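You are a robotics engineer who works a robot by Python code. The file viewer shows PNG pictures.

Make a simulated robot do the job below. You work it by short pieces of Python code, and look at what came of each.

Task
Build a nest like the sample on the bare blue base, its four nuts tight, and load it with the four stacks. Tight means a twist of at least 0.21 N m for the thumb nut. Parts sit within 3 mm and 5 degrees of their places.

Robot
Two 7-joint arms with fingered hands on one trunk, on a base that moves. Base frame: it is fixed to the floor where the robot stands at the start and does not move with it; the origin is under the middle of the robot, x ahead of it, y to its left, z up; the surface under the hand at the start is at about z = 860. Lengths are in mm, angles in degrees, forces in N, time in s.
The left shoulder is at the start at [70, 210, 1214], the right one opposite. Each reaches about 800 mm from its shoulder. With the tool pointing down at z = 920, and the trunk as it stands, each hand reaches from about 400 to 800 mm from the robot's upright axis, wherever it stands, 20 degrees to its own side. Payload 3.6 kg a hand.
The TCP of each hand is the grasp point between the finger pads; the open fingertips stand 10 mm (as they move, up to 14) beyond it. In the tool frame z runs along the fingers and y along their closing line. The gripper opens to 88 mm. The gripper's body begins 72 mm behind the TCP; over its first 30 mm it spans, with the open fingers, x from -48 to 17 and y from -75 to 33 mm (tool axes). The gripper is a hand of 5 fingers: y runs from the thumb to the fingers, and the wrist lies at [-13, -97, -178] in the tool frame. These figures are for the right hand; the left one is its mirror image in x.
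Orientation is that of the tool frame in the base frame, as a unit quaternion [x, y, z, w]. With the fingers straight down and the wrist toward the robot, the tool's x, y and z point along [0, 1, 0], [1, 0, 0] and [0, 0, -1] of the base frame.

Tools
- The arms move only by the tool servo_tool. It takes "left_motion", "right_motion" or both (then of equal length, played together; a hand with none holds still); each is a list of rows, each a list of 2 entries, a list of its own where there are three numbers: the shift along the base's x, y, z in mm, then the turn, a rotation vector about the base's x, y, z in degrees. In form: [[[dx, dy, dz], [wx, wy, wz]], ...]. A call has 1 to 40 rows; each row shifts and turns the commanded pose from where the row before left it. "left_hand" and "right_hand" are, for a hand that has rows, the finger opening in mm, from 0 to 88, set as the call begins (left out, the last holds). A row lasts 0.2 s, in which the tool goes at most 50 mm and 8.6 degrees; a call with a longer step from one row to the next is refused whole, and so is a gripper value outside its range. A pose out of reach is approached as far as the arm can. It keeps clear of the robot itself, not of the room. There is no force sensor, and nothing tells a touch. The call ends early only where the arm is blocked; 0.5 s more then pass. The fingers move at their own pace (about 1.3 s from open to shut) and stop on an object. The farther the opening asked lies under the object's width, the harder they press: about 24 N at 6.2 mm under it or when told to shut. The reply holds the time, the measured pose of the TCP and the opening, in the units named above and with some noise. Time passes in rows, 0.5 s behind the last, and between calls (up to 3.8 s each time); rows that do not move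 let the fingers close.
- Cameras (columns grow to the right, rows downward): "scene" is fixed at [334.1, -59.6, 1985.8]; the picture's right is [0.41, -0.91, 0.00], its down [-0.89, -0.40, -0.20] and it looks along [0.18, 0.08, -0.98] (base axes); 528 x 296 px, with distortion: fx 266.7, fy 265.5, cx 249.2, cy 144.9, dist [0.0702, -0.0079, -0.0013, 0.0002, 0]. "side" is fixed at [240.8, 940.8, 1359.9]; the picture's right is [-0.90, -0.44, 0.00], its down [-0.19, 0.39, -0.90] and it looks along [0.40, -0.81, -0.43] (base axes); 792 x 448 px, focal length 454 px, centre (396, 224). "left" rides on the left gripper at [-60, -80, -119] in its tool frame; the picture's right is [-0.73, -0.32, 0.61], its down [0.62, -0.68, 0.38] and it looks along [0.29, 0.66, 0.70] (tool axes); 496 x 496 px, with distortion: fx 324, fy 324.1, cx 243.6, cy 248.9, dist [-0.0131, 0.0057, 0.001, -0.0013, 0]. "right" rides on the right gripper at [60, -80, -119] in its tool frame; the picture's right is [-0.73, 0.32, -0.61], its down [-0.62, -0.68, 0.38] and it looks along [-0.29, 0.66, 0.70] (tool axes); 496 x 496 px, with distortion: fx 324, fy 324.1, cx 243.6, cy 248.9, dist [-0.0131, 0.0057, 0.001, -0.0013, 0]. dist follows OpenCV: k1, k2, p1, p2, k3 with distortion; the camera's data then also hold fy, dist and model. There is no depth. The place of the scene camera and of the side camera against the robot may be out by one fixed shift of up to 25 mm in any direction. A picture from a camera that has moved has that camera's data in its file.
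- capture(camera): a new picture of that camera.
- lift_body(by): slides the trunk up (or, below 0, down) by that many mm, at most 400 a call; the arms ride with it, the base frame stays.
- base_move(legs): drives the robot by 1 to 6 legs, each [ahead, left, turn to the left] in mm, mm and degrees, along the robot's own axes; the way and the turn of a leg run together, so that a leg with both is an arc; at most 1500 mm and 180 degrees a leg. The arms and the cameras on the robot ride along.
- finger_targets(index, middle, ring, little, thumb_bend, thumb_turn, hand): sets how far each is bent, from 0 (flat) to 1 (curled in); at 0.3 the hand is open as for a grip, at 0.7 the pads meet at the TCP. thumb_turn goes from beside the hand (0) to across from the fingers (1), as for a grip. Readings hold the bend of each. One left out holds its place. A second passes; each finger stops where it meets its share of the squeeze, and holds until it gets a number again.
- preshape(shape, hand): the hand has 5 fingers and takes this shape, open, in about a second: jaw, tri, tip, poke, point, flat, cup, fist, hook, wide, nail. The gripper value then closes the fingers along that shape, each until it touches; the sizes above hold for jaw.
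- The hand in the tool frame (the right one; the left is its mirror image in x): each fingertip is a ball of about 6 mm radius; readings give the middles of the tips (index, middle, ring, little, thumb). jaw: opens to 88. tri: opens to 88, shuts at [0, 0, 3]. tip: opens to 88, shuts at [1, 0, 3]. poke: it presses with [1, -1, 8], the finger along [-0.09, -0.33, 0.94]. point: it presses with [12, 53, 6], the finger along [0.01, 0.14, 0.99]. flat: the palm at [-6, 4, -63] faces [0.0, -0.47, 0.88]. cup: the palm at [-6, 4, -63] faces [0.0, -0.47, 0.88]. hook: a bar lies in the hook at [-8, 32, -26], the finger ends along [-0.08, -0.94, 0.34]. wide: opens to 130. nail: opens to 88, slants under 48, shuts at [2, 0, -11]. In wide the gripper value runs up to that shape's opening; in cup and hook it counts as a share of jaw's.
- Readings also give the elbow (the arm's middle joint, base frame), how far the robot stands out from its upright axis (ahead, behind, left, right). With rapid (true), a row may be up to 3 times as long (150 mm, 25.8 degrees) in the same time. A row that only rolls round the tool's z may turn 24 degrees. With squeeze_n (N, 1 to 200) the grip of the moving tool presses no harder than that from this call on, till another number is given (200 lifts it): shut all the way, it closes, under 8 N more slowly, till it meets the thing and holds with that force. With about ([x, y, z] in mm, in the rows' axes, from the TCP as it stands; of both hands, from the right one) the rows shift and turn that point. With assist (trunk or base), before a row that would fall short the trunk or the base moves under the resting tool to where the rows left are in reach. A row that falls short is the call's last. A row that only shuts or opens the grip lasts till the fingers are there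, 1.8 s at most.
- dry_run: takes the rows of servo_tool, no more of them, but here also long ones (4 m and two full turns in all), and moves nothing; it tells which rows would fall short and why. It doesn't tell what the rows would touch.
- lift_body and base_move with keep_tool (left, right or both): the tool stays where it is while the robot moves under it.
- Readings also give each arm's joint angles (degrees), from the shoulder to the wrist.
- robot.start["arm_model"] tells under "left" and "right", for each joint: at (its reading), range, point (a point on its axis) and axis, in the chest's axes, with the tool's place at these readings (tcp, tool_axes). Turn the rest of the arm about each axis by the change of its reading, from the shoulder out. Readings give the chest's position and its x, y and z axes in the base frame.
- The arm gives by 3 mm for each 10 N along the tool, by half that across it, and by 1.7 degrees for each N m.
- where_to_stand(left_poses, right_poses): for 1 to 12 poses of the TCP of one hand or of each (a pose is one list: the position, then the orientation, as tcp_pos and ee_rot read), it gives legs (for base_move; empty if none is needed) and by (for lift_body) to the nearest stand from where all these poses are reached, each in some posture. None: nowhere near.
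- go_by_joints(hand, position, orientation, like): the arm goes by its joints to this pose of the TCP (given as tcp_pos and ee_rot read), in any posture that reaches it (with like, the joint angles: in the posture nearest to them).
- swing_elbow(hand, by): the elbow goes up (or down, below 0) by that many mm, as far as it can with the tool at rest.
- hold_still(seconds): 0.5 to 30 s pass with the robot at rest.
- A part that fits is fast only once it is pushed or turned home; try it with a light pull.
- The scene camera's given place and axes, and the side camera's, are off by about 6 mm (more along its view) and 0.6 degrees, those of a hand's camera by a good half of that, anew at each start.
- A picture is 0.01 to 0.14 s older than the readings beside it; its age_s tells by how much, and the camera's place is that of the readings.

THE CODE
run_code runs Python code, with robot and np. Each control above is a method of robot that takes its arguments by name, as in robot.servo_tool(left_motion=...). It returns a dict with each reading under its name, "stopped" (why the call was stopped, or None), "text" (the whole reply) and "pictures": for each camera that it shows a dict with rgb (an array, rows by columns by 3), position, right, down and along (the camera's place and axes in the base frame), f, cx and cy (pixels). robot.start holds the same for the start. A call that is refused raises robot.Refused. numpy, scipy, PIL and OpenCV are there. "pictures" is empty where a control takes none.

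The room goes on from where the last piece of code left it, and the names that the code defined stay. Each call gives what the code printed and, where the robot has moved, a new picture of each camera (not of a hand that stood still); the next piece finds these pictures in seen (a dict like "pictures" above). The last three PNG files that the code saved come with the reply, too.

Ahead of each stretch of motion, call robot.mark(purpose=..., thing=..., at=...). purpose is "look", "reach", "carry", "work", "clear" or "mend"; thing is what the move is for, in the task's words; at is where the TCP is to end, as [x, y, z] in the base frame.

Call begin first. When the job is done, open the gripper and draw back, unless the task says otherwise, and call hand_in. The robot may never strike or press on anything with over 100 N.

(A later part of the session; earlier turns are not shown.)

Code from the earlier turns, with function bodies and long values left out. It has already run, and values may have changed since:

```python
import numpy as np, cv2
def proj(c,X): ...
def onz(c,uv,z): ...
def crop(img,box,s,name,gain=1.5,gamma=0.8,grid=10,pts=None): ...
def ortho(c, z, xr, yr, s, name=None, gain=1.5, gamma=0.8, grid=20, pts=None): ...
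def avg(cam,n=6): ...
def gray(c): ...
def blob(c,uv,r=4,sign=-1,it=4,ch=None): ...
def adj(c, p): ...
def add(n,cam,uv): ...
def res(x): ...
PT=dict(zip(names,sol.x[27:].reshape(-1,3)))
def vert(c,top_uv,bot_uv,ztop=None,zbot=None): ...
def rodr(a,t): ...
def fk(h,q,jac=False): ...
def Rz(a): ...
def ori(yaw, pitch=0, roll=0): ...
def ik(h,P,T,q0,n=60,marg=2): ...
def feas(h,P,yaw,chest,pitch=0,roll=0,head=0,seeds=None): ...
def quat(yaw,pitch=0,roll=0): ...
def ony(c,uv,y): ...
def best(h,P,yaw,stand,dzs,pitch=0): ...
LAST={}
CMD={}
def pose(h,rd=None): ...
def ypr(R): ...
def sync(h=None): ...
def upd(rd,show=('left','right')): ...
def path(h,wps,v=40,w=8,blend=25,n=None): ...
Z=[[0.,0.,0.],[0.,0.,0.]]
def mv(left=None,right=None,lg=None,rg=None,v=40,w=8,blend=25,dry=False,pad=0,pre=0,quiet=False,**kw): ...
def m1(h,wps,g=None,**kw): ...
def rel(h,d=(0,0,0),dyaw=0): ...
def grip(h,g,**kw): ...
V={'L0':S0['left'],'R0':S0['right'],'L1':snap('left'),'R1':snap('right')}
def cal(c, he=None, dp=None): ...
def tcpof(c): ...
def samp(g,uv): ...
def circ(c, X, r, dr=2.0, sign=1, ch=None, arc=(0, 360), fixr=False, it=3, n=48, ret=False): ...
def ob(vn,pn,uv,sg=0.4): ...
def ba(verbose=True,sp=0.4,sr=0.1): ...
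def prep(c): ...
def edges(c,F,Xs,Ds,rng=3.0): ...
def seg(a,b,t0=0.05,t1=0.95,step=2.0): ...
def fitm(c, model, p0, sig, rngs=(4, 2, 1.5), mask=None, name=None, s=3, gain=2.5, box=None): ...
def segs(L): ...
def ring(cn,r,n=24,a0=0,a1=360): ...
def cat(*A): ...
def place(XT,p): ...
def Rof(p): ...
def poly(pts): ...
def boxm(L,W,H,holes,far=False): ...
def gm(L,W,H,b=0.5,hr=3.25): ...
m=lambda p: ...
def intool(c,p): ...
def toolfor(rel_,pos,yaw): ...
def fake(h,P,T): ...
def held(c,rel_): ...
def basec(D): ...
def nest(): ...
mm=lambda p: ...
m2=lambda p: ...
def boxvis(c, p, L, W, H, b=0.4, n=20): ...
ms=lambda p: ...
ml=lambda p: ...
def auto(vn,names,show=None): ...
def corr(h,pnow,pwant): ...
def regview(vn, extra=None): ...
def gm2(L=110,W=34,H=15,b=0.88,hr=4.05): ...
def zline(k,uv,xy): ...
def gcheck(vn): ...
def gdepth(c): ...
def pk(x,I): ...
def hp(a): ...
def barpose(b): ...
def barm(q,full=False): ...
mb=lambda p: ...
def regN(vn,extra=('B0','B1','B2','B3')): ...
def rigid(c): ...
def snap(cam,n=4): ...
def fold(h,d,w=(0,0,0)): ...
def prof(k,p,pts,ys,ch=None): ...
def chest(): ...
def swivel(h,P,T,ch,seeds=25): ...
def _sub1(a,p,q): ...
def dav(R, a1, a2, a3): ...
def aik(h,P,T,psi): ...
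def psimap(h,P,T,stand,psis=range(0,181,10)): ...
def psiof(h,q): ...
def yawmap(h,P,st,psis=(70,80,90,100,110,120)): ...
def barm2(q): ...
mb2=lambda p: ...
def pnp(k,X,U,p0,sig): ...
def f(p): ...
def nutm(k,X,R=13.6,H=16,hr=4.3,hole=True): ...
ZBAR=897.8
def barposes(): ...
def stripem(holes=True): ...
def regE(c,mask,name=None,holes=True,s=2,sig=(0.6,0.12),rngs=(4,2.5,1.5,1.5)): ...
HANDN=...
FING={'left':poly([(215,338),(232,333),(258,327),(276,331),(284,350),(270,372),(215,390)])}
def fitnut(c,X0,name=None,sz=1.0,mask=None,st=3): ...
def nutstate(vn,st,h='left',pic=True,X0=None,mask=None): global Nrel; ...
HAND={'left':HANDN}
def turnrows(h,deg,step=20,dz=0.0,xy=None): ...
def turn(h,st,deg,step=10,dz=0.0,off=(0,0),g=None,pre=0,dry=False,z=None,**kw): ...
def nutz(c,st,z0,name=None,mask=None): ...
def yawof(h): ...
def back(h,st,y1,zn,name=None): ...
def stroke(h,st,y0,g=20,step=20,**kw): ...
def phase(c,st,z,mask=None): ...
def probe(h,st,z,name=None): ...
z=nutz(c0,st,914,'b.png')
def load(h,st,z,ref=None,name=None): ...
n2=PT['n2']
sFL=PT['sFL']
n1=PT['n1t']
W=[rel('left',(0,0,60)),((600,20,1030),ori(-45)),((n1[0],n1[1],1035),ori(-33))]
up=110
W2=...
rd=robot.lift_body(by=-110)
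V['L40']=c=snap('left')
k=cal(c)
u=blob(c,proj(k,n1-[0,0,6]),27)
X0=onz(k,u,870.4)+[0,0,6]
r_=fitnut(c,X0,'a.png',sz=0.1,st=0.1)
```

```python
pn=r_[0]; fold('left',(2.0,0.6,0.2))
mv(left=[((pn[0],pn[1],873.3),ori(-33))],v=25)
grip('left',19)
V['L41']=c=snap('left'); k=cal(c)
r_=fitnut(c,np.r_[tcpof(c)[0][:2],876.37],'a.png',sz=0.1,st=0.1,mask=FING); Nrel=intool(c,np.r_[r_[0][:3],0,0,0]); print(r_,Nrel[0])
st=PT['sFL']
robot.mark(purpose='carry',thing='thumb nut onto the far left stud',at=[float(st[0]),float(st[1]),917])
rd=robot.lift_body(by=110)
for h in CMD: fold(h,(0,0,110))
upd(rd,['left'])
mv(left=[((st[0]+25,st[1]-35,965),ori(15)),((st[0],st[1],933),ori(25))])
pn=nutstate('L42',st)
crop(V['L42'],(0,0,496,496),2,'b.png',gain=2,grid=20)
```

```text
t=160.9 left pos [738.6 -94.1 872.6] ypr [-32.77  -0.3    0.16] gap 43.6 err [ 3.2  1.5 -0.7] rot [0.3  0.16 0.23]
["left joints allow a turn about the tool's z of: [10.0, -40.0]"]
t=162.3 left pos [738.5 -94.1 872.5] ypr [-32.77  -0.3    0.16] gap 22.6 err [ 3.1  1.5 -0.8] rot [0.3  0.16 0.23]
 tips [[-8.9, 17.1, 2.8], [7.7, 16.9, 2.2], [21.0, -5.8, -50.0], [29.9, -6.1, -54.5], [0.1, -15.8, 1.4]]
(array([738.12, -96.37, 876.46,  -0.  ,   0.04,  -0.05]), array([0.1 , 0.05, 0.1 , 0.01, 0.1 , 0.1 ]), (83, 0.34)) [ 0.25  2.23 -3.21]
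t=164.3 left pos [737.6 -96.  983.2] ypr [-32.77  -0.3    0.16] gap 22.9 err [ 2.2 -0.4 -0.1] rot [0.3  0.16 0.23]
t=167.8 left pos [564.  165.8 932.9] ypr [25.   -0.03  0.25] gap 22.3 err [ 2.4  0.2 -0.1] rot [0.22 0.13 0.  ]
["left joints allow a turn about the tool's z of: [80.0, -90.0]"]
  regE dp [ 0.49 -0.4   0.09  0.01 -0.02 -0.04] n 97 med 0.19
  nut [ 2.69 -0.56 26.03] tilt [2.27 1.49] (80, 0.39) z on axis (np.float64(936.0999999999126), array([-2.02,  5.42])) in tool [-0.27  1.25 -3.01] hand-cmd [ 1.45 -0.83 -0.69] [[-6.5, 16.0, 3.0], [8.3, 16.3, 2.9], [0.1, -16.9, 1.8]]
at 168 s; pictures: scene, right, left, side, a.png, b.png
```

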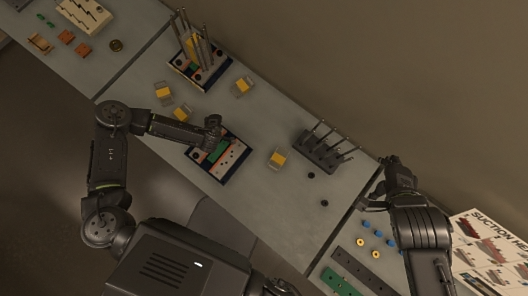

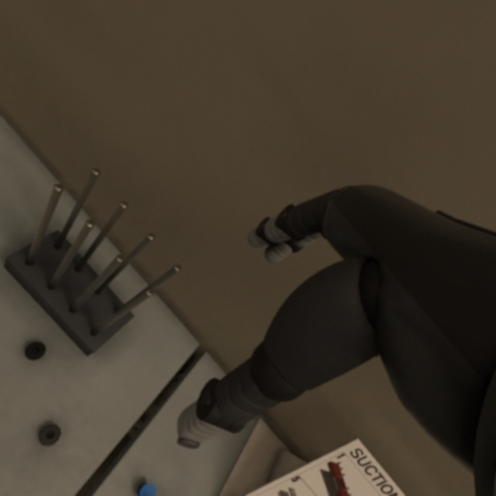

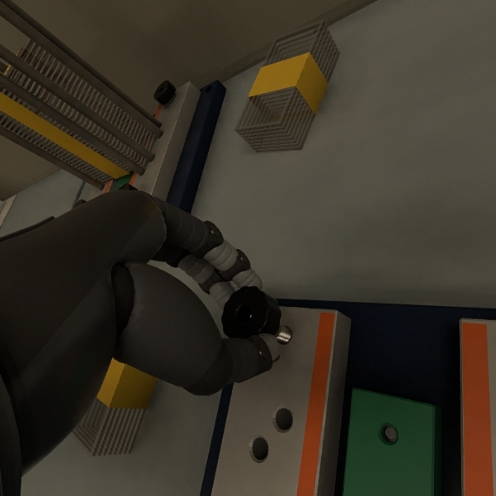

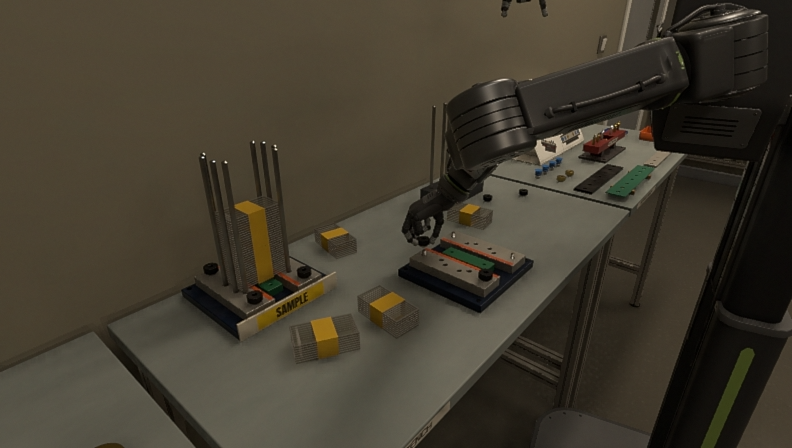

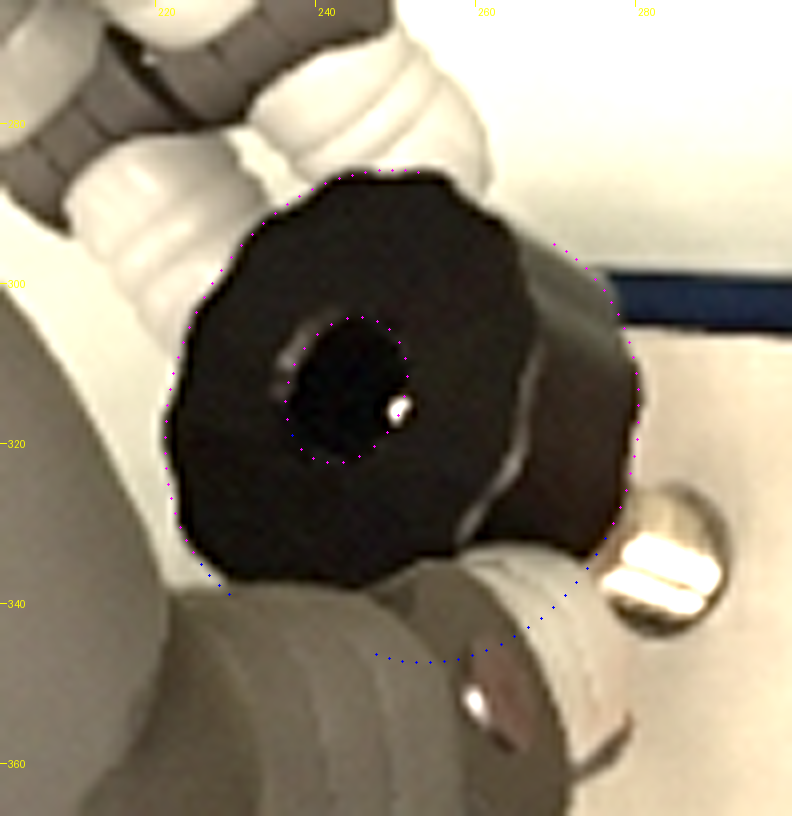

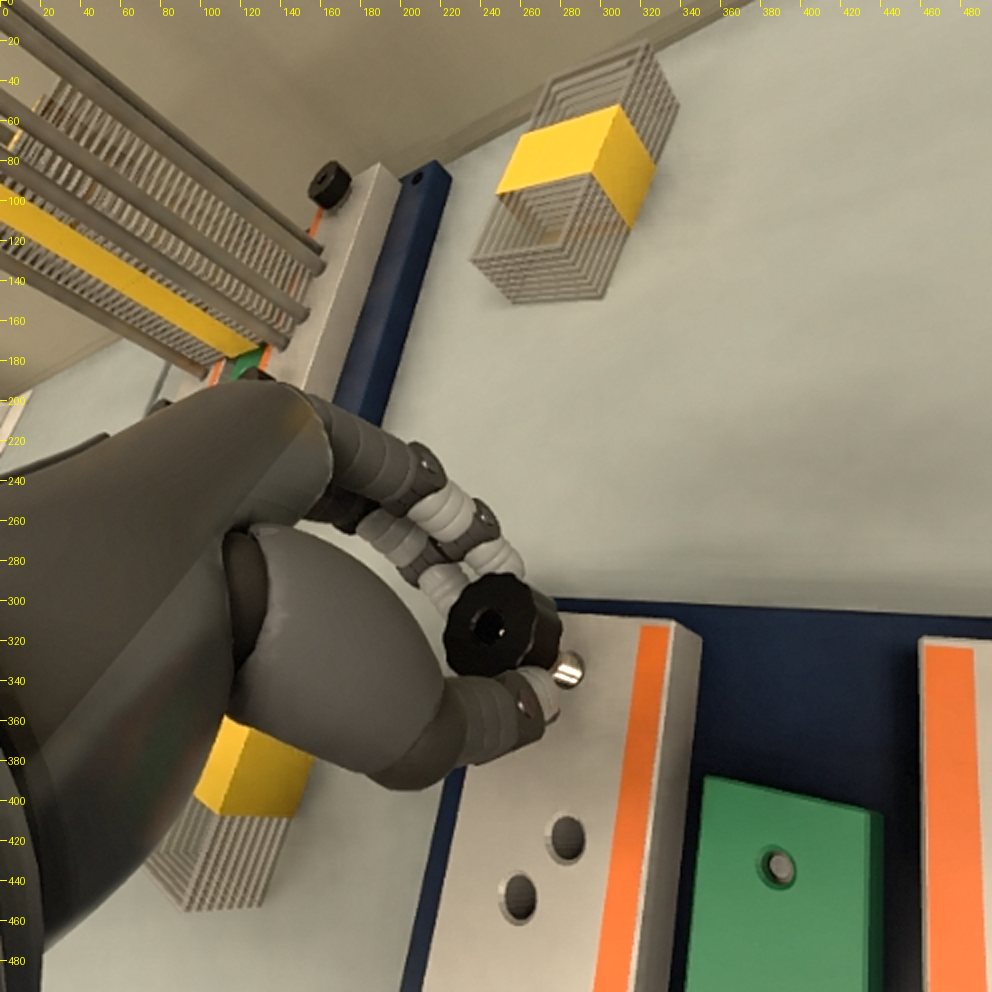

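```python
c=V['L42']; k=cal(c); X,r1,e=circ(k,np.r_[st[:2],ZBAR],5.3,dr=0.8,arc=(-190,20)); print('hole',X-st,r1,e)
fold('left',tcpof(c)[0]-CMD['left'][0])
d=st-pn[:3]
mv(left=[rel('left',(d[0],d[1],927.5-pn[2])),rel('left',(d[0],d[1],917.8-pn[2]))],v=5,blend=1)
pn=nutstate('L43',st)
crop(snap('side'),(395,215,475,285),12,'b.png',gain=2.2)
```

```text
hole [  0.07   0.39 -11.49] 5.3070068977044595 0.05094932299197019
t=169.4 left pos [562.6 167.1 915.8] ypr [25.   -0.03  0.25] gap 23.2 err [2.3 1.8 1. ] rot [0.22 0.13 0.  ]
["left joints allow a turn about the tool's z of: [80.0, -90.0]"]
  regE dp [-0.04 -0.68 -0.68  0.01 -0.01  0.03] n 97 med 0.2
  nut [0.21 0.24 9.81] tilt [ 1.47 -1.14] (79, 0.34) z on axis (np.float64(919.4499999999277), array([-0.06,  0.17])) in tool [-0.24  1.5  -2.95] hand-cmd [-0.01  0.11  1.36] [[-6.6, 16.6, 3.1], [7.3, 17.1, 2.0], [-0.1, -17.6, 1.5]]
at 169 s; pictures: scene, left, side, a.png, b.png
```

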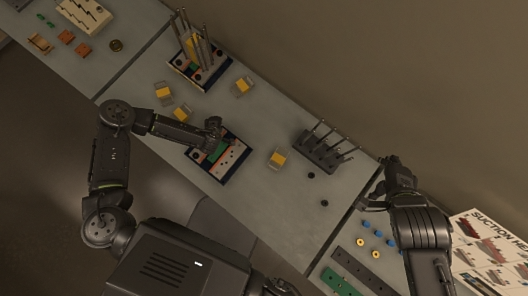

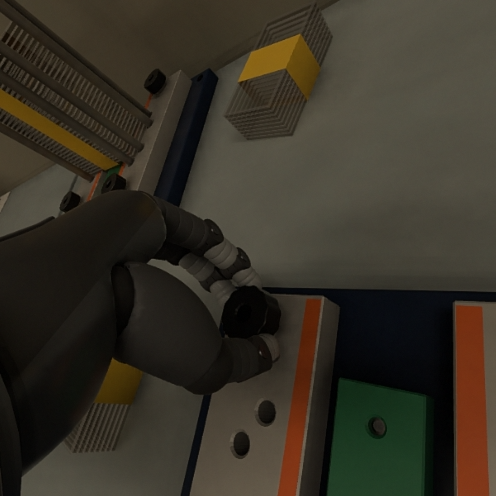

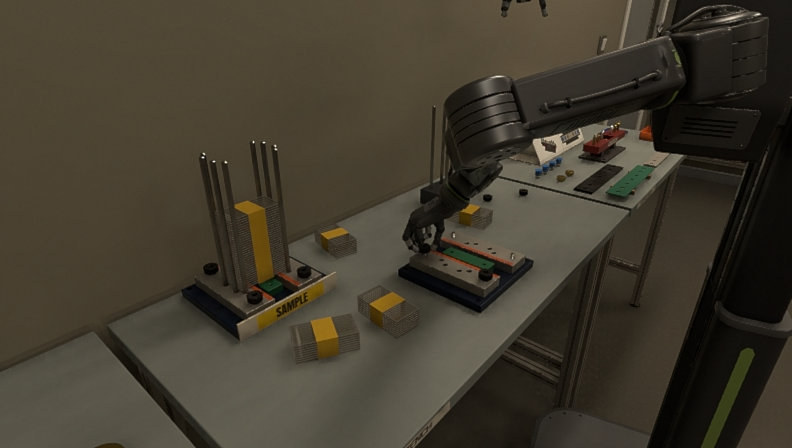

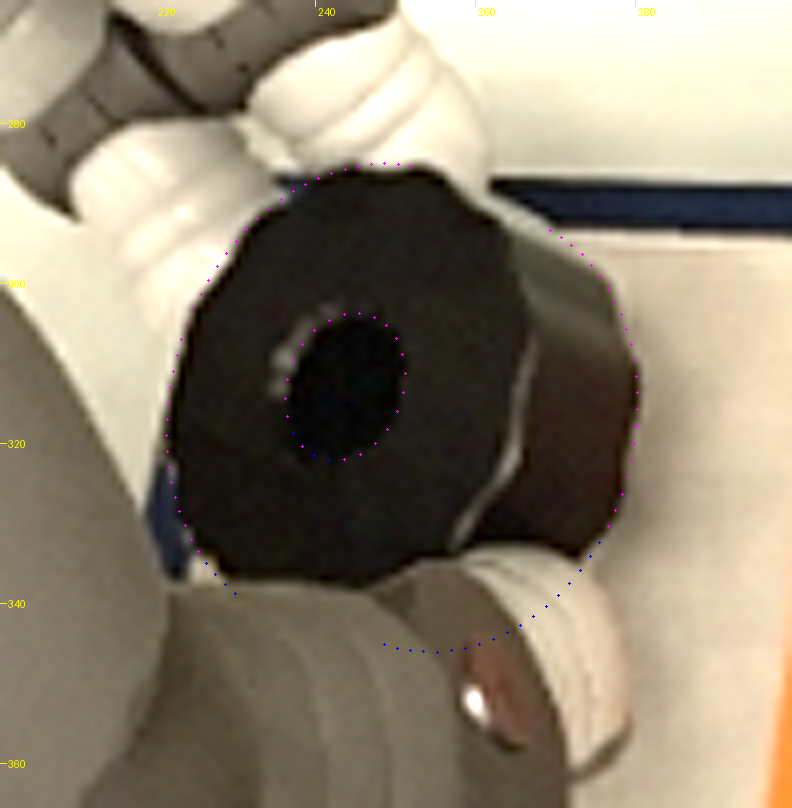

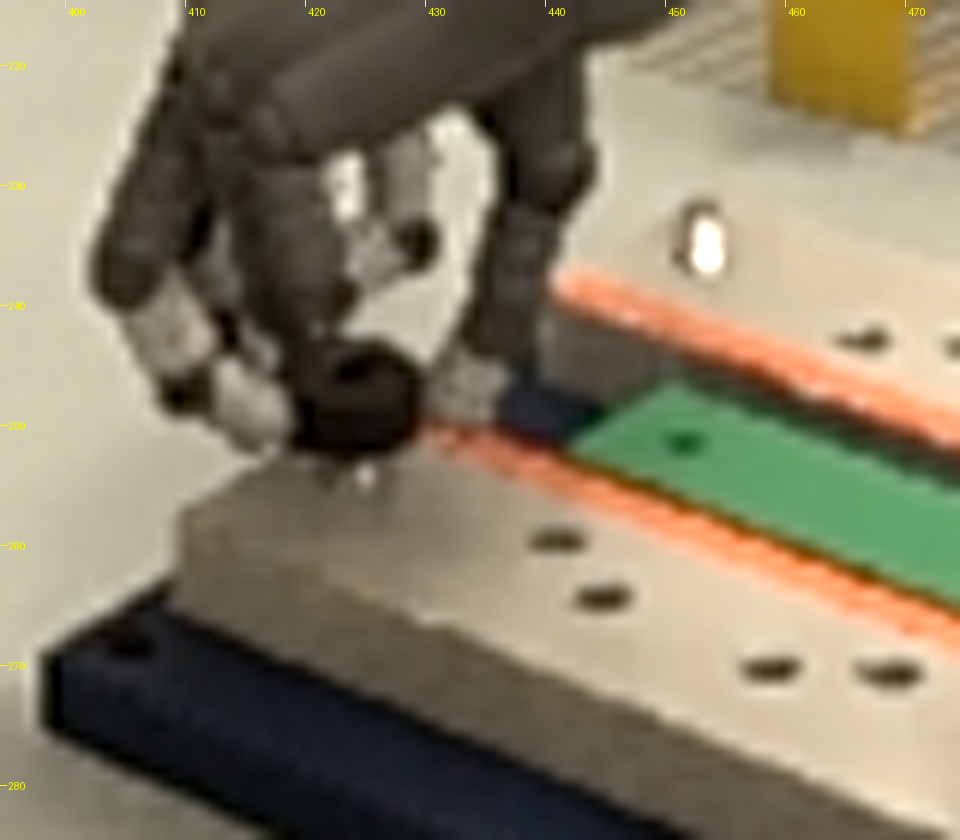

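```python
def rangetest(h,seq):
    rows=[]; y=yawof(h)
    for t in seq:
        n=int(np.ceil(abs(t-y)/22)); rows+=[[[0,0,0],[0,0,(t-y)/n]]]*n; y=t
    print(seq,robot.dry_run(**{h+'_motion':rows})['text'].split('\n')[0])
for seq in [(-150,30),(-165,30),(-180,30),(-165,45),(-165,60)]: rangetest('left',seq)
```

```text
(-150, 30) left hand would fall short: row 4 (row 4: joint 3 at its end (1 is at the shoulder); short by 1.0 mm and 6.0 degrees; another posture of the arm reaches the last pose; with assist the robot looks for a place from which the rows are in reach)
(-165, 30) every row is in reach
(-180, 30) left hand would fall short: row 5, 16 (row 5: joint 3 at its end (1 is at the shoulder); short by 0.0 mm and 21.0 degrees; another posture of the arm reaches the last pose; with assist the robot looks for a place from which the rows are in reach)
(-165, 45) left hand would fall short: row 15 (row 15: joint 3 at its end (1 is at the shoulder); short by 0.0 mm and 18.0 degrees; another posture of the arm reaches the last pose; with assist the robot looks for a place from which the rows are in reach)
(-165, 60) every row is in reach
at 169 s; pictures: scene, side
```

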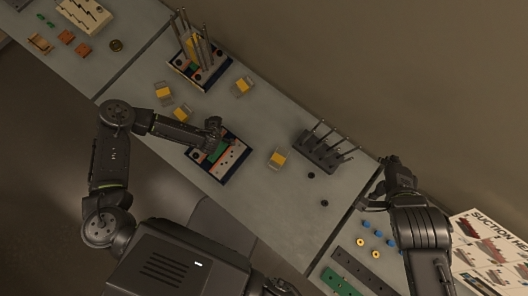

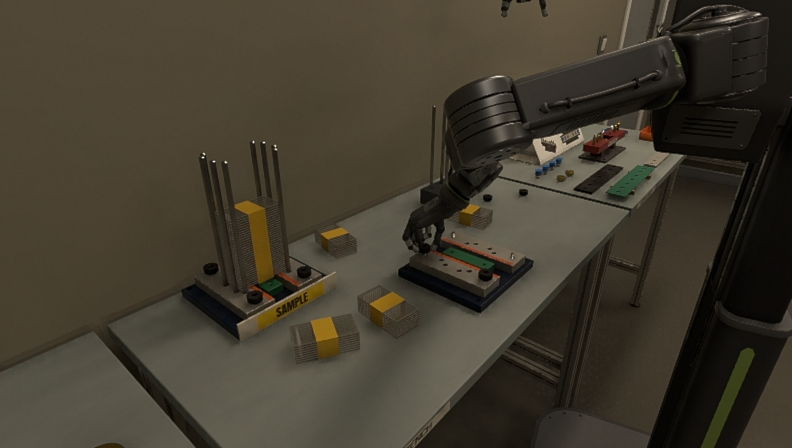

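```python
q=LAST['rd']['left_joint angles']; print(q,psiof('left',q),LAST['rd']['left_elbow'])
def jpath(h,P,ys,ps,stand=(76,0,0,100)):
    Pc=Rz(stand[2]).T@(np.array(P,float)-[stand[0],stand[1],1214+stand[3]])
    for y in ys:
        o=[x for x in aik(h,Pc,Rz(stand[2]).T@ori(y),ps) if x[1][5]<0 and x[1][1]<95]
        print('   ',y,o[0][1].round() if o else None, (o[0][2]+[stand[0],stand[1],1214+stand[3]]).round() if o else '')
for ps in (100,115):
    print(ps); jpath('left',np.r_[st[:2],915],range(40,-171,-30),ps)
```

```text
[76.4, 38.5, -115.6, 109.3, 29.3, -76.5, 117.5] 102.9704920285453 [391.8, 384.5, 1237.1]
100
    40 [  74.   34. -112.  104.   35.  -85.  127.] [ 400.  359. 1229.]
    10 [  72.   44. -111.  110.   24.  -67.  102.] [ 370.  402. 1229.]
    -20 [  69.   51. -106.  108.   27.  -43.   68.] [ 341.  432. 1229.]
    -50 [  67.   53. -102.  100.   65.  -27.    7.] [ 333.  438. 1229.]
    -80 [  68.   48. -100.   88.  111.  -38.  -59.] [ 351.  421. 1227.]
    -110 [  70.   40. -100.   73.  123.  -60.  -94.] [ 381.  385. 1224.]
    -140 [  71.   29. -101.   60.  121.  -79. -118.] [ 408.  337. 1220.]
    -170 [  72.   21. -103.   52.  112.  -93. -141.] [ 424.  293. 1217.]
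115
    40 [  86.   28. -128.  104.   43.  -77.  137.] [ 423.  335. 1275.]
    10 [  85.   38. -129.  110.   26.  -61.  114.] [ 398.  380. 1276.]
    -20 [  85.   46. -127.  108.   22.  -38.   86.] [ 372.  414. 1276.]
    -50 [  84.   48. -124.  100.   62.  -17.   21.] [ 362.  425. 1274.]
    -80 [  82.   45. -121.   88.  130.  -29.  -69.] [ 374.  410. 1268.]
    -110 [  81.   37. -119.   73.  139.  -53. -101.] [ 399.  374. 1259.]
    -140 [  79.   27. -118.   60.  135.  -73. -123.] [ 421.  327. 1248.]
    -170 [  78.   18. -118.   52.  126.  -87. -144.] [ 434.  284. 1241.]
at 169 s; pictures: none, as the robot has not moved
```

```python
def rangetest(h,seq,step=18):
    rows=[]; y=yawof(h)
    for t in seq:
        n=int(np.ceil(abs(t-y)/step)); rows+=[[[0,0,0],[0,0,(t-y)/n]]]*n; y=t
    print(seq,step,robot.dry_run(**{h+'_motion':rows})['text'].split('\n')[0][:150])
for step in (10,15,20):
  for seq in [(-140,25),(-150,30),(-160,30)]: rangetest('left',seq,step)
```

```text
(-140, 25) 10 every row is in reach
(-150, 30) 10 every row is in reach
(-160, 30) 10 every row is in reach
(-140, 25) 15 every row is in reach
(-150, 30) 15 left hand would fall short: row 6 (row 6: joint 3 at its end (1 is at the shoulder); short by 0.0 mm and 6.0 degrees; another posture of the arm reach
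(-160, 30) 15 left hand would fall short: row 6, 21 (row 6: joint 3 at its end (1 is at the shoulder); short by 0.0 mm and 4.0 degrees; another posture of the arm r
(-140, 25) 20 every row is in reach
(-150, 30) 20 every row is in reach
(-160, 30) 20 left hand would fall short: row 5 (row 5: joint 3 at its end (1 is at the shoulder); short by 1.0 mm and 11.0 degrees; another posture of the arm reac
at 169 s; pictures: scene, side
```

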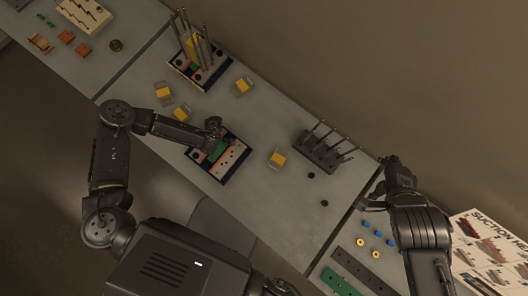

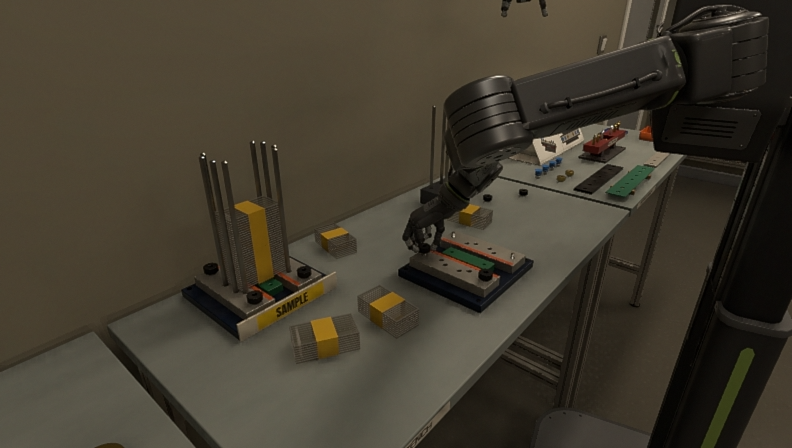

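```python
def trows(h,st,deg,step,dz,off,pre,z):
    P,T=CMD[h]; n=int(np.ceil(abs(deg)/step)); o=np.array([off[0],off[1],0.]); e0=P-(st-T@o); e0[2]=0
    if z is not None: dz=z-P[2]
    wt=np.ones(n+1); wt[0]=0.5; wt[-1]=0.5; u=np.cumsum(wt)/wt.sum(); rows=[Z]*pre; Pp=P; up=0
    for i,t in enumerate(u):
        Ti=Rz(deg*t)@T; Pi=st-Ti@o+e0*max(0,1-(i+1)/min(3,len(u))); Pi[2]=P[2]+dz*t
        rows.append([[float(x) for x in Pi-Pp],[0.,0.,float(deg*(t-up))]]); Pp=Pi; up=t
    return rows,(Pp,Ti)
def turn(h,st,deg,step=20,dz=0.0,off=(0,0),g=None,pre=0,z=None,**kw):
    for s_ in [step*f for f in (1,.9,.8,.7,.6,.5,.4)]:
        rows,E=trows(h,st,deg,s_,dz,off,pre,z)
        if len(rows)>40: raise RuntimeError('no clean turn')
        t=robot.dry_run(**{h+'_motion':rows})['text']
        if t.startswith('every row'): break
    else: raise RuntimeError('no clean turn: '+t)
    a={h+'_motion':rows}
    if g is not None: a[h+'_hand']=float(g)
    rd=robot.servo_tool(**a,**kw); CMD[h]=E; upd(rd,[h])
    x=[l for l in rd['text'].split('\n') if not l.startswith(('time','left_','right_','trunk','robot x','stands','chest','left joints','right joints'))]
    if x or s_!=step: print('  ',s_,x,rd[h+'_joint angles'])
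    if x or rd.get('stopped'): raise RuntimeError('turn fell short')
    return rd
def back(h,st,y1,zn,name=None):
    turn(h,st,y1-yawof(h),step=22,g=40,pre=2,z=zn-2.8)
    c=snap(h); regE(c,HAND[h]); z=nutz(c,st,zn,name); V['last']=c; e=tcpof(c)[0]-CMD[h][0]; print('  phase',phase(c,st,z),'hand-cmd',e)
    if np.abs(e).max()<4: fold(h,0.7*e)
    return z
robot.mark(purpose='work',thing='screw the thumb nut down on the far left stud',at=[float(st[0]),float(st[1]),912])
turn('left',st,-150-yawof('left'),step=12,dz=-0.6)
z=back('left',st,30,918.9)
for i in range(2):
    stroke('left',st,-150); z=back('left',st,30,z-0.6,'a.png')
```

```text
t=171.9 left pos [562.4 166.8 915.4] ypr [-56.39   0.07   0.22] gap 22.2 err [0.8 1.2 1.2] rot [-0.13 -0.22 93.61]
   10.8 ['left hand out of reach, approached as far as the arm can: row 9 (row 9: joint 3 at its end (1 is at the shoulder); short by 0.0 mm and 6.0 degrees)'] [97.0, 40.2, -144.7, 99.1, 68.0, -2.6, 20.1]
Traceback (most recent call last):
  File "code91", line 30, in <module>
    turn('left',st,-150-yawof('left'),step=12,dz=-0.6)
    ~~~~^^^^^^^^^^^^^^^^^^^^^^^^^^^^^^^^^^^^^^^^^^^^^^
  File "code91", line 22, in turn
    if x or rd.get('stopped'): raise RuntimeError('turn fell short')
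                               ^^^^^^^^^^^^^^^^^^^^^^^^^^^^^^^^^^^^^
RuntimeError: turn fell short
at 172 s; pictures: scene, left, side
```

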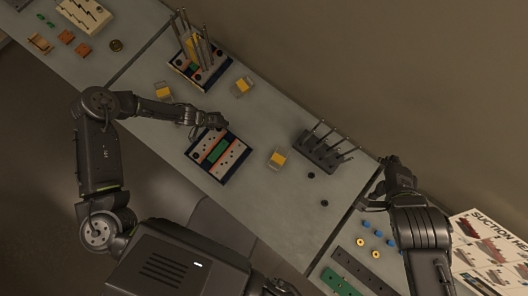

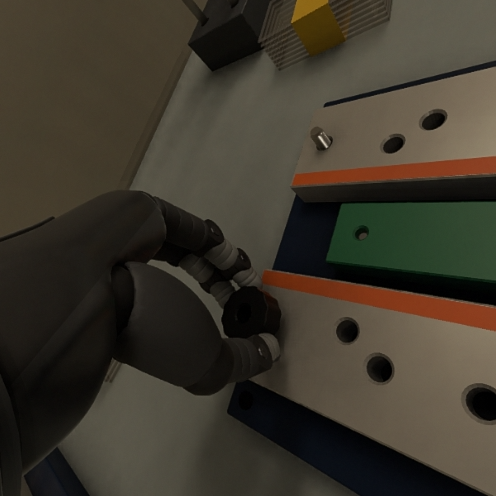

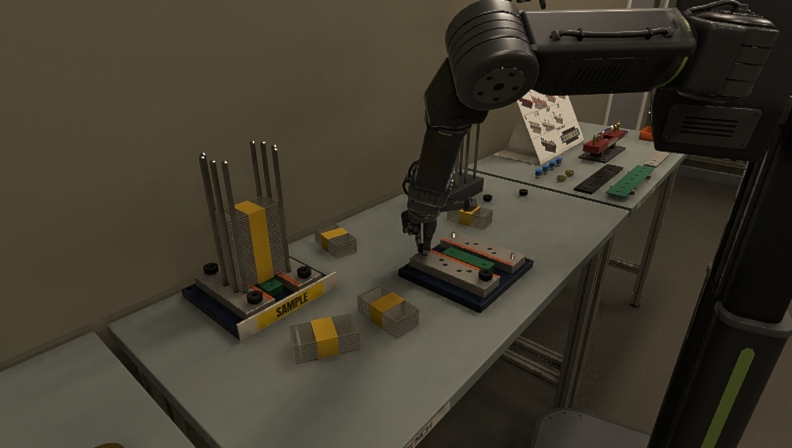

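```python
def sim(h,P,q,ys,stand,verbose=False):
    Pc=Rz(stand[2]).T@(np.array(P,float)-[stand[0],stand[1],1214+stand[3]]); q=np.array(q,float); out=[]
    for y in ys:
        q,e,pt=ik(h,Pc,Rz(stand[2]).T@ori(y),q,n=30,marg=0.5); out.append((y,psiof(h,q),q[5],q[2],q[1],e))
    return q,np.array(out)
Pst=np.r_[st[:2],915]
q,o=sim('left',Pst,[76.4,38.5,-115.6,109.3,29.3,-76.5,117.5],np.arange(25,-57,-3),(76,0,0,100)); print(q.round(),o[-1])
for dz in (100,60,30,0,-30):
    stand=(76,0,0,dz); Pc=Pst-[76,0,1214+dz]
    for y0,y1 in [(30,-150),(20,-140)]:
        o_=[x for x in aik('left',Pc,ori(-56),105) if x[1][5]<0 and x[1][1]<95]; q=o_[0][1]; allo=[]
        for r in range(3):
            q,o=sim('left',Pst,q,np.r_[np.arange(-56,y1,-4),np.arange(y1,y0,4),np.arange(y0,-56,-4)],stand); allo.append(o)
        o=np.concatenate(allo); print(dz,y0,y1,'psi',o[:,1].min().round(),o[:,1].max().round(),'min|q6|',np.abs(o[:,2]).min().round(),'q3',o[:,3].min().round(),'q2',o[:,4].max().round(),'err',o[:,5].max().round(3))
```

```text
[  97.   38. -146.   98.   51.   -1.   39.] [ -56.    134.55   -1.12 -146.5    38.02    0.  ]
100 30 -150 psi -12.0 135.0 min|q6| 1.0 q3 -146.0 q2 55.0 err 0.861
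100 20 -140 psi 81.0 127.0 min|q6| 7.0 q3 -138.0 q2 53.0 err 0.001
60 30 -150 psi 94.0 132.0 min|q6| 5.0 q3 -146.0 q2 54.0 err 0.001
60 20 -140 psi 90.0 130.0 min|q6| 6.0 q3 -145.0 q2 54.0 err 0.001
30 30 -150 psi 98.0 131.0 min|q6| 8.0 q3 -146.0 q2 55.0 err 0.001
30 20 -140 psi 97.0 130.0 min|q6| 9.0 q3 -146.0 q2 55.0 err 0.001
0 30 -150 psi 98.0 130.0 min|q6| 11.0 q3 -146.0 q2 57.0 err 0.001
0 20 -140 psi 98.0 129.0 min|q6| 11.0 q3 -146.0 q2 57.0 err 0.001
-30 30 -150 psi 99.0 130.0 min|q6| 14.0 q3 -146.0 q2 57.0 err 0.001
-30 20 -140 psi 99.0 128.0 min|q6| 14.0 q3 -146.0 q2 57.0 err 0.001
at 172 s; pictures: none, as the robot has not moved
```

```python
stand=(76,0,0,100); Pc=Pst-[76,0,1314]
for ps in (95,105):
  for y0,y1 in [(10,-160),(15,-150),(10,-145),(20,-140),(0,-170),(15,-135)]:
    o_=[x for x in aik('left',Pc,ori(-56),ps) if x[1][5]<0 and x[1][1]<95]; q=o_[0][1]; s=''
    for r in range(3):
        q,o=sim('left',Pst,q,np.r_[np.arange(-56,y1,-4),np.arange(y1,y0,4),np.arange(y0,-57,-4)],stand); s+=' | psi %d-%d q6 %d e %.2f'%(o[:,1].min(),o[:,1].max(),np.abs(o[:,2]).min(),o[:,5].max())
    print(ps,y0,y1,s,'elbow z',(o_[0][2][2]+1314).round())
print(LAST['rd']['left_elbow'])
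```

```text
95 10 -160  | psi 87-134 q6 0 e 0.01 | psi 87-134 q6 0 e 0.01 | psi 87-134 q6 0 e 0.01 elbow z 1214.0
95 15 -150  | psi 89-134 q6 1 e 0.43 | psi 125-134 q6 0 e 0.43 | psi 125-134 q6 0 e 0.43 elbow z 1214.0
95 10 -145  | psi 88-130 q6 4 e 0.00 | psi 87-130 q6 3 e 0.00 | psi 87-130 q6 3 e 0.00 elbow z 1214.0
95 20 -140  | psi 81-112 q6 18 e 0.00 | psi 84-120 q6 11 e 0.00 | psi 85-126 q6 6 e 0.00 elbow z 1214.0
95 0 -170  | psi 89-136 q6 0 e 0.32 | psi 125-136 q6 0 e 0.32 | psi 125-136 q6 0 e 0.32 elbow z 1214.0
95 15 -135  | psi 76-100 q6 26 e 0.00 | psi 79-104 q6 23 e 0.00 | psi 82-109 q6 19 e 0.00 elbow z 1214.0
105 10 -160  | psi 87-134 q6 0 e 0.01 | psi 87-134 q6 0 e 0.01 | psi 87-134 q6 0 e 0.01 elbow z 1244.0
105 15 -150  | psi 96-134 q6 1 e 0.43 | psi 125-134 q6 0 e 0.43 | psi 125-134 q6 0 e 0.43 elbow z 1244.0
105 10 -145  | psi 88-130 q6 4 e 0.00 | psi 87-130 q6 3 e 0.00 | psi 87-130 q6 3 e 0.00 elbow z 1244.0
105 20 -140  | psi 81-112 q6 18 e 0.00 | psi 84-120 q6 11 e 0.00 | psi 85-126 q6 6 e 0.00 elbow z 1244.0
105 0 -170  | psi 96-136 q6 0 e 0.32 | psi 125-136 q6 0 e 0.32 | psi 125-136 q6 0 e 0.32 elbow z 1244.0
105 15 -135  | psi 81-108 q6 20 e 0.00 | psi 85-115 q6 15 e 0.00 | psi 86-124 q6 8 e 0.00 elbow z 1244.0
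[391.7, 395.0, 1321.2]
at 172 s; pictures: none, as the robot has not moved
```

```python
CMD['left']=(np.r_[st[:2],914.3],ori(-56.4))
grip('left',40)
rd=robot.lift_body(by=-110,keep_tool='left'); fold('right',(0,0,-110)); upd(rd); print(rd['chest position'],rd['left_joint angles'],psiof('left',rd['left_joint angles']))
c=snap('left'); regE(c,HANDN); e=tcpof(c)[0]-CMD['left'][0]; print(e); z=nutz(c,st,919,'a.png'); CMD['left']=(tcpof(c)[0],tcpof(c)[1])
for seq in [(25,-145),(30,-150,30),(15,-140,15)]: rangetest('left',seq,20)
```

```text
t=173.6 left pos [562.5 166.9 915.7] ypr [-56.39   0.07   0.22] gap 40.2 err [0.9 1.3 1.4] rot [ 0.07 -0.22  0.01]
 tips [[-8.3, 24.7, 3.0], [7.4, 26.1, 3.0], [20.8, -5.3, -47.2], [31.3, -6.9, -52.1], [0.3, -27.7, 1.9]]
t=175.7 left pos [562.3 166.5 916.8] ypr [-56.39   0.1    0.33] gap 40.3 err [0.7 0.9 2.5] rot [ 0.1  -0.33  0.01]
t=175.7 right pos [ 511.2 -321.6 1245.8] ypr [-0.   -0.24  0.08] gap 86.5 err [2.5 0.1 0.6] rot [-0.    0.16 -0.16]
[78.4, -0.7, 1203.8] [113.7, 47.9, -142.5, 110.6, 98.6, -15.6, -6.3] 124.2387921523312
  regE dp [-0.08 -0.38 -0.01 -0.04  0.01  0.09] n 148 med 0.25
[0.57 0.35 2.42]
  nut top z 919.30 [-0.14  0.33] (101, 0.31) in tool [-0.66 -0.02 -2.58]
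(25, -145) 20 every row is in reach
(30, -150, 30) 20 every row is in reach
(15, -140, 15) 20 every row is in reach
at 176 s; pictures: scene, right, left, side, a.png
```

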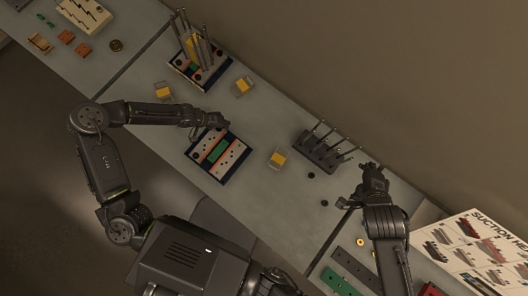

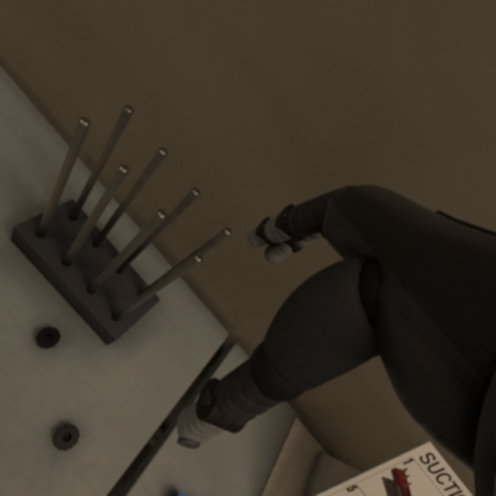

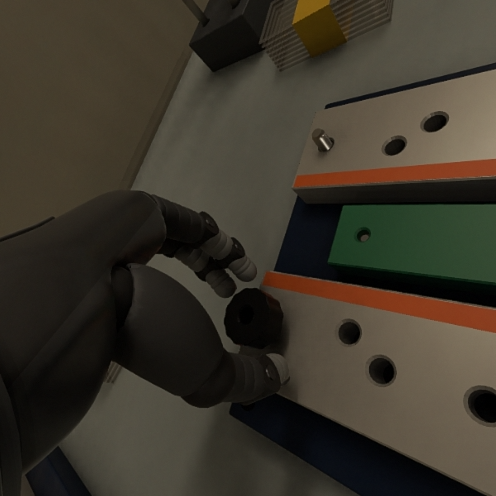

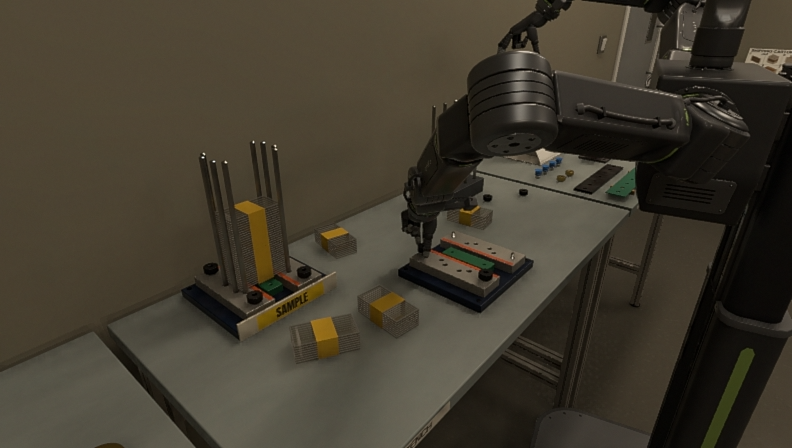

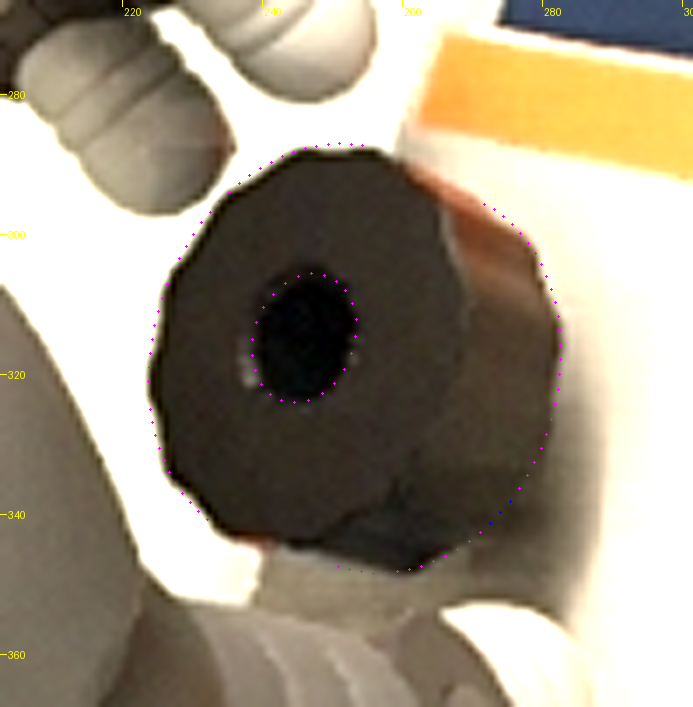

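```python
CMD['left']=(CMD['left'][0],ori(-56.4))
turn('left',st,-150-yawof('left'),step=18,g=20,pre=2,z=915.6)
z=back('left',st,28,918.9)
for i in range(4):
    stroke('left',st,-150); z=back('left',st,28,z-0.6,'a.png'); print(LAST['rd']['left_joint angles'])
```

```text
t=178.9 left pos [561.8 165.6 915.3] ypr [-150.16    0.45    0.13] gap 21.9 err [ 0.2  0.  -0.3] rot [-0.34  0.33 -0.16]
t=183.1 left pos [561.8 166.  915. ] ypr [28.15  0.37 -0.18] gap 39.6 err [ 0.2  0.4 -1.1] rot [ 0.02 -0.41  0.15]
  regE dp [-0.32 -0.77 -0.83  0.02 -0.03  0.02] n 95 med 0.2
  nut top z 919.00 [-0.16  0.32] (103, 0.41) in tool [-0.1   0.94 -3.72]
  phase (7.6, 0.31) hand-cmd [-0.86 -0.35 -0.82]
t=186.9 left pos [561.5 165.7 914.5] ypr [-149.75    0.41   -0.03] gap 21.8 err [-0.1  0.1 -0.4] rot [-0.18  0.37  0.25]
t=191.1 left pos [563.9 167.8 915.2] ypr [28.15  0.02 -0.26] gap 39.2 err [ 2.3  2.2 -0.4] rot [-0.22 -0.14  0.15]
  regE dp [-0.48  0.09 -0.5   0.01 -0.02 -0.1 ] n 95 med 0.21
  nut top z 917.75 [ 1.38 -3.38] (100, 0.39) in tool [-1.58  0.63 -2.04]
  phase (6.5, 0.26) hand-cmd [-1.29  1.09  0.1 ]
[98.0, 40.0, -120.4, 120.4, 46.6, -80.6, 119.6]
t=194.7 left pos [562.9 166.2 915.1] ypr [-149.75    0.14    0.21] gap 22.6 err [1.3 0.6 0. ] rot [-0.26  0.02  0.25]
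t=198.9 left pos [562.2 164.9 914.2] ypr [28.25  0.12 -0.2 ] gap 38.8 err [ 0.6 -0.7 -0.1] rot [-0.12 -0.2   0.25]
  regE dp [ 0.5  -1.03 -0.55  0.02 -0.03 -0.03] n 93 med 0.19
  nut top z 917.80 [ 0.04 -0.14] (101, 0.44) in tool [ 1.26  0.68 -3.98]
  phase (14.2, 0.3) hand-cmd [ 0.02 -1.44 -0.53]
[98.2, 38.7, -122.1, 119.8, 46.2, -79.8, 121.2]
t=202.6 left pos [562.1 165.5 911.9] ypr [-149.75   -0.      0.  ] gap 19.8 err [ 0.5 -0.1 -1.5] rot [0.   0.   0.25]
t=206.7 left pos [563.2 166.  912.9] ypr [28.15  0.16 -0.04] gap 40.3 err [ 1.6  0.4 -1.5] rot [ 0.04 -0.16  0.15]
  regE dp [-0.15 -1.21 -0.2  -0.01 -0.03 -0.06] n 91 med 0.27
  nut top z 916.60 [ 1.38 -3.47] (103, 0.44) in tool [-0.37  0.88 -3.12]
  phase (22.8, 0.31) hand-cmd [-0.94 -0.08 -0.93]
[100.0, 38.5, -122.9, 120.1, 47.5, -79.4, 121.2]
t=210.4 left pos [562.3 168.2 913.9] ypr [-149.84    0.26    0.02] gap 21.7 err [0.7 2.6 0.7] rot [-0.14  0.21  0.16]
t=214.5 left pos [562.7 168.  913.9] ypr [28.15  0.37 -0.18] gap 39.0 err [1.1 2.4 0.7] rot [ 0.02 -0.41  0.15]
  regE dp [-0.49 -1.24 -0.74  0.03 -0.01 -0.02] n 91 med 0.2
  nut top z 916.55 [ 0.06 -0.19] (103, 0.41) in tool [ 0.08 -0.95 -3.43]
  phase (3.1, 0.31) hand-cmd [ 0.9   0.38 -0.07]
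[97.5, 39.8, -120.2, 120.2, 46.1, -80.8, 119.7]
at 214 s; pictures: scene, left, side, a.png
```

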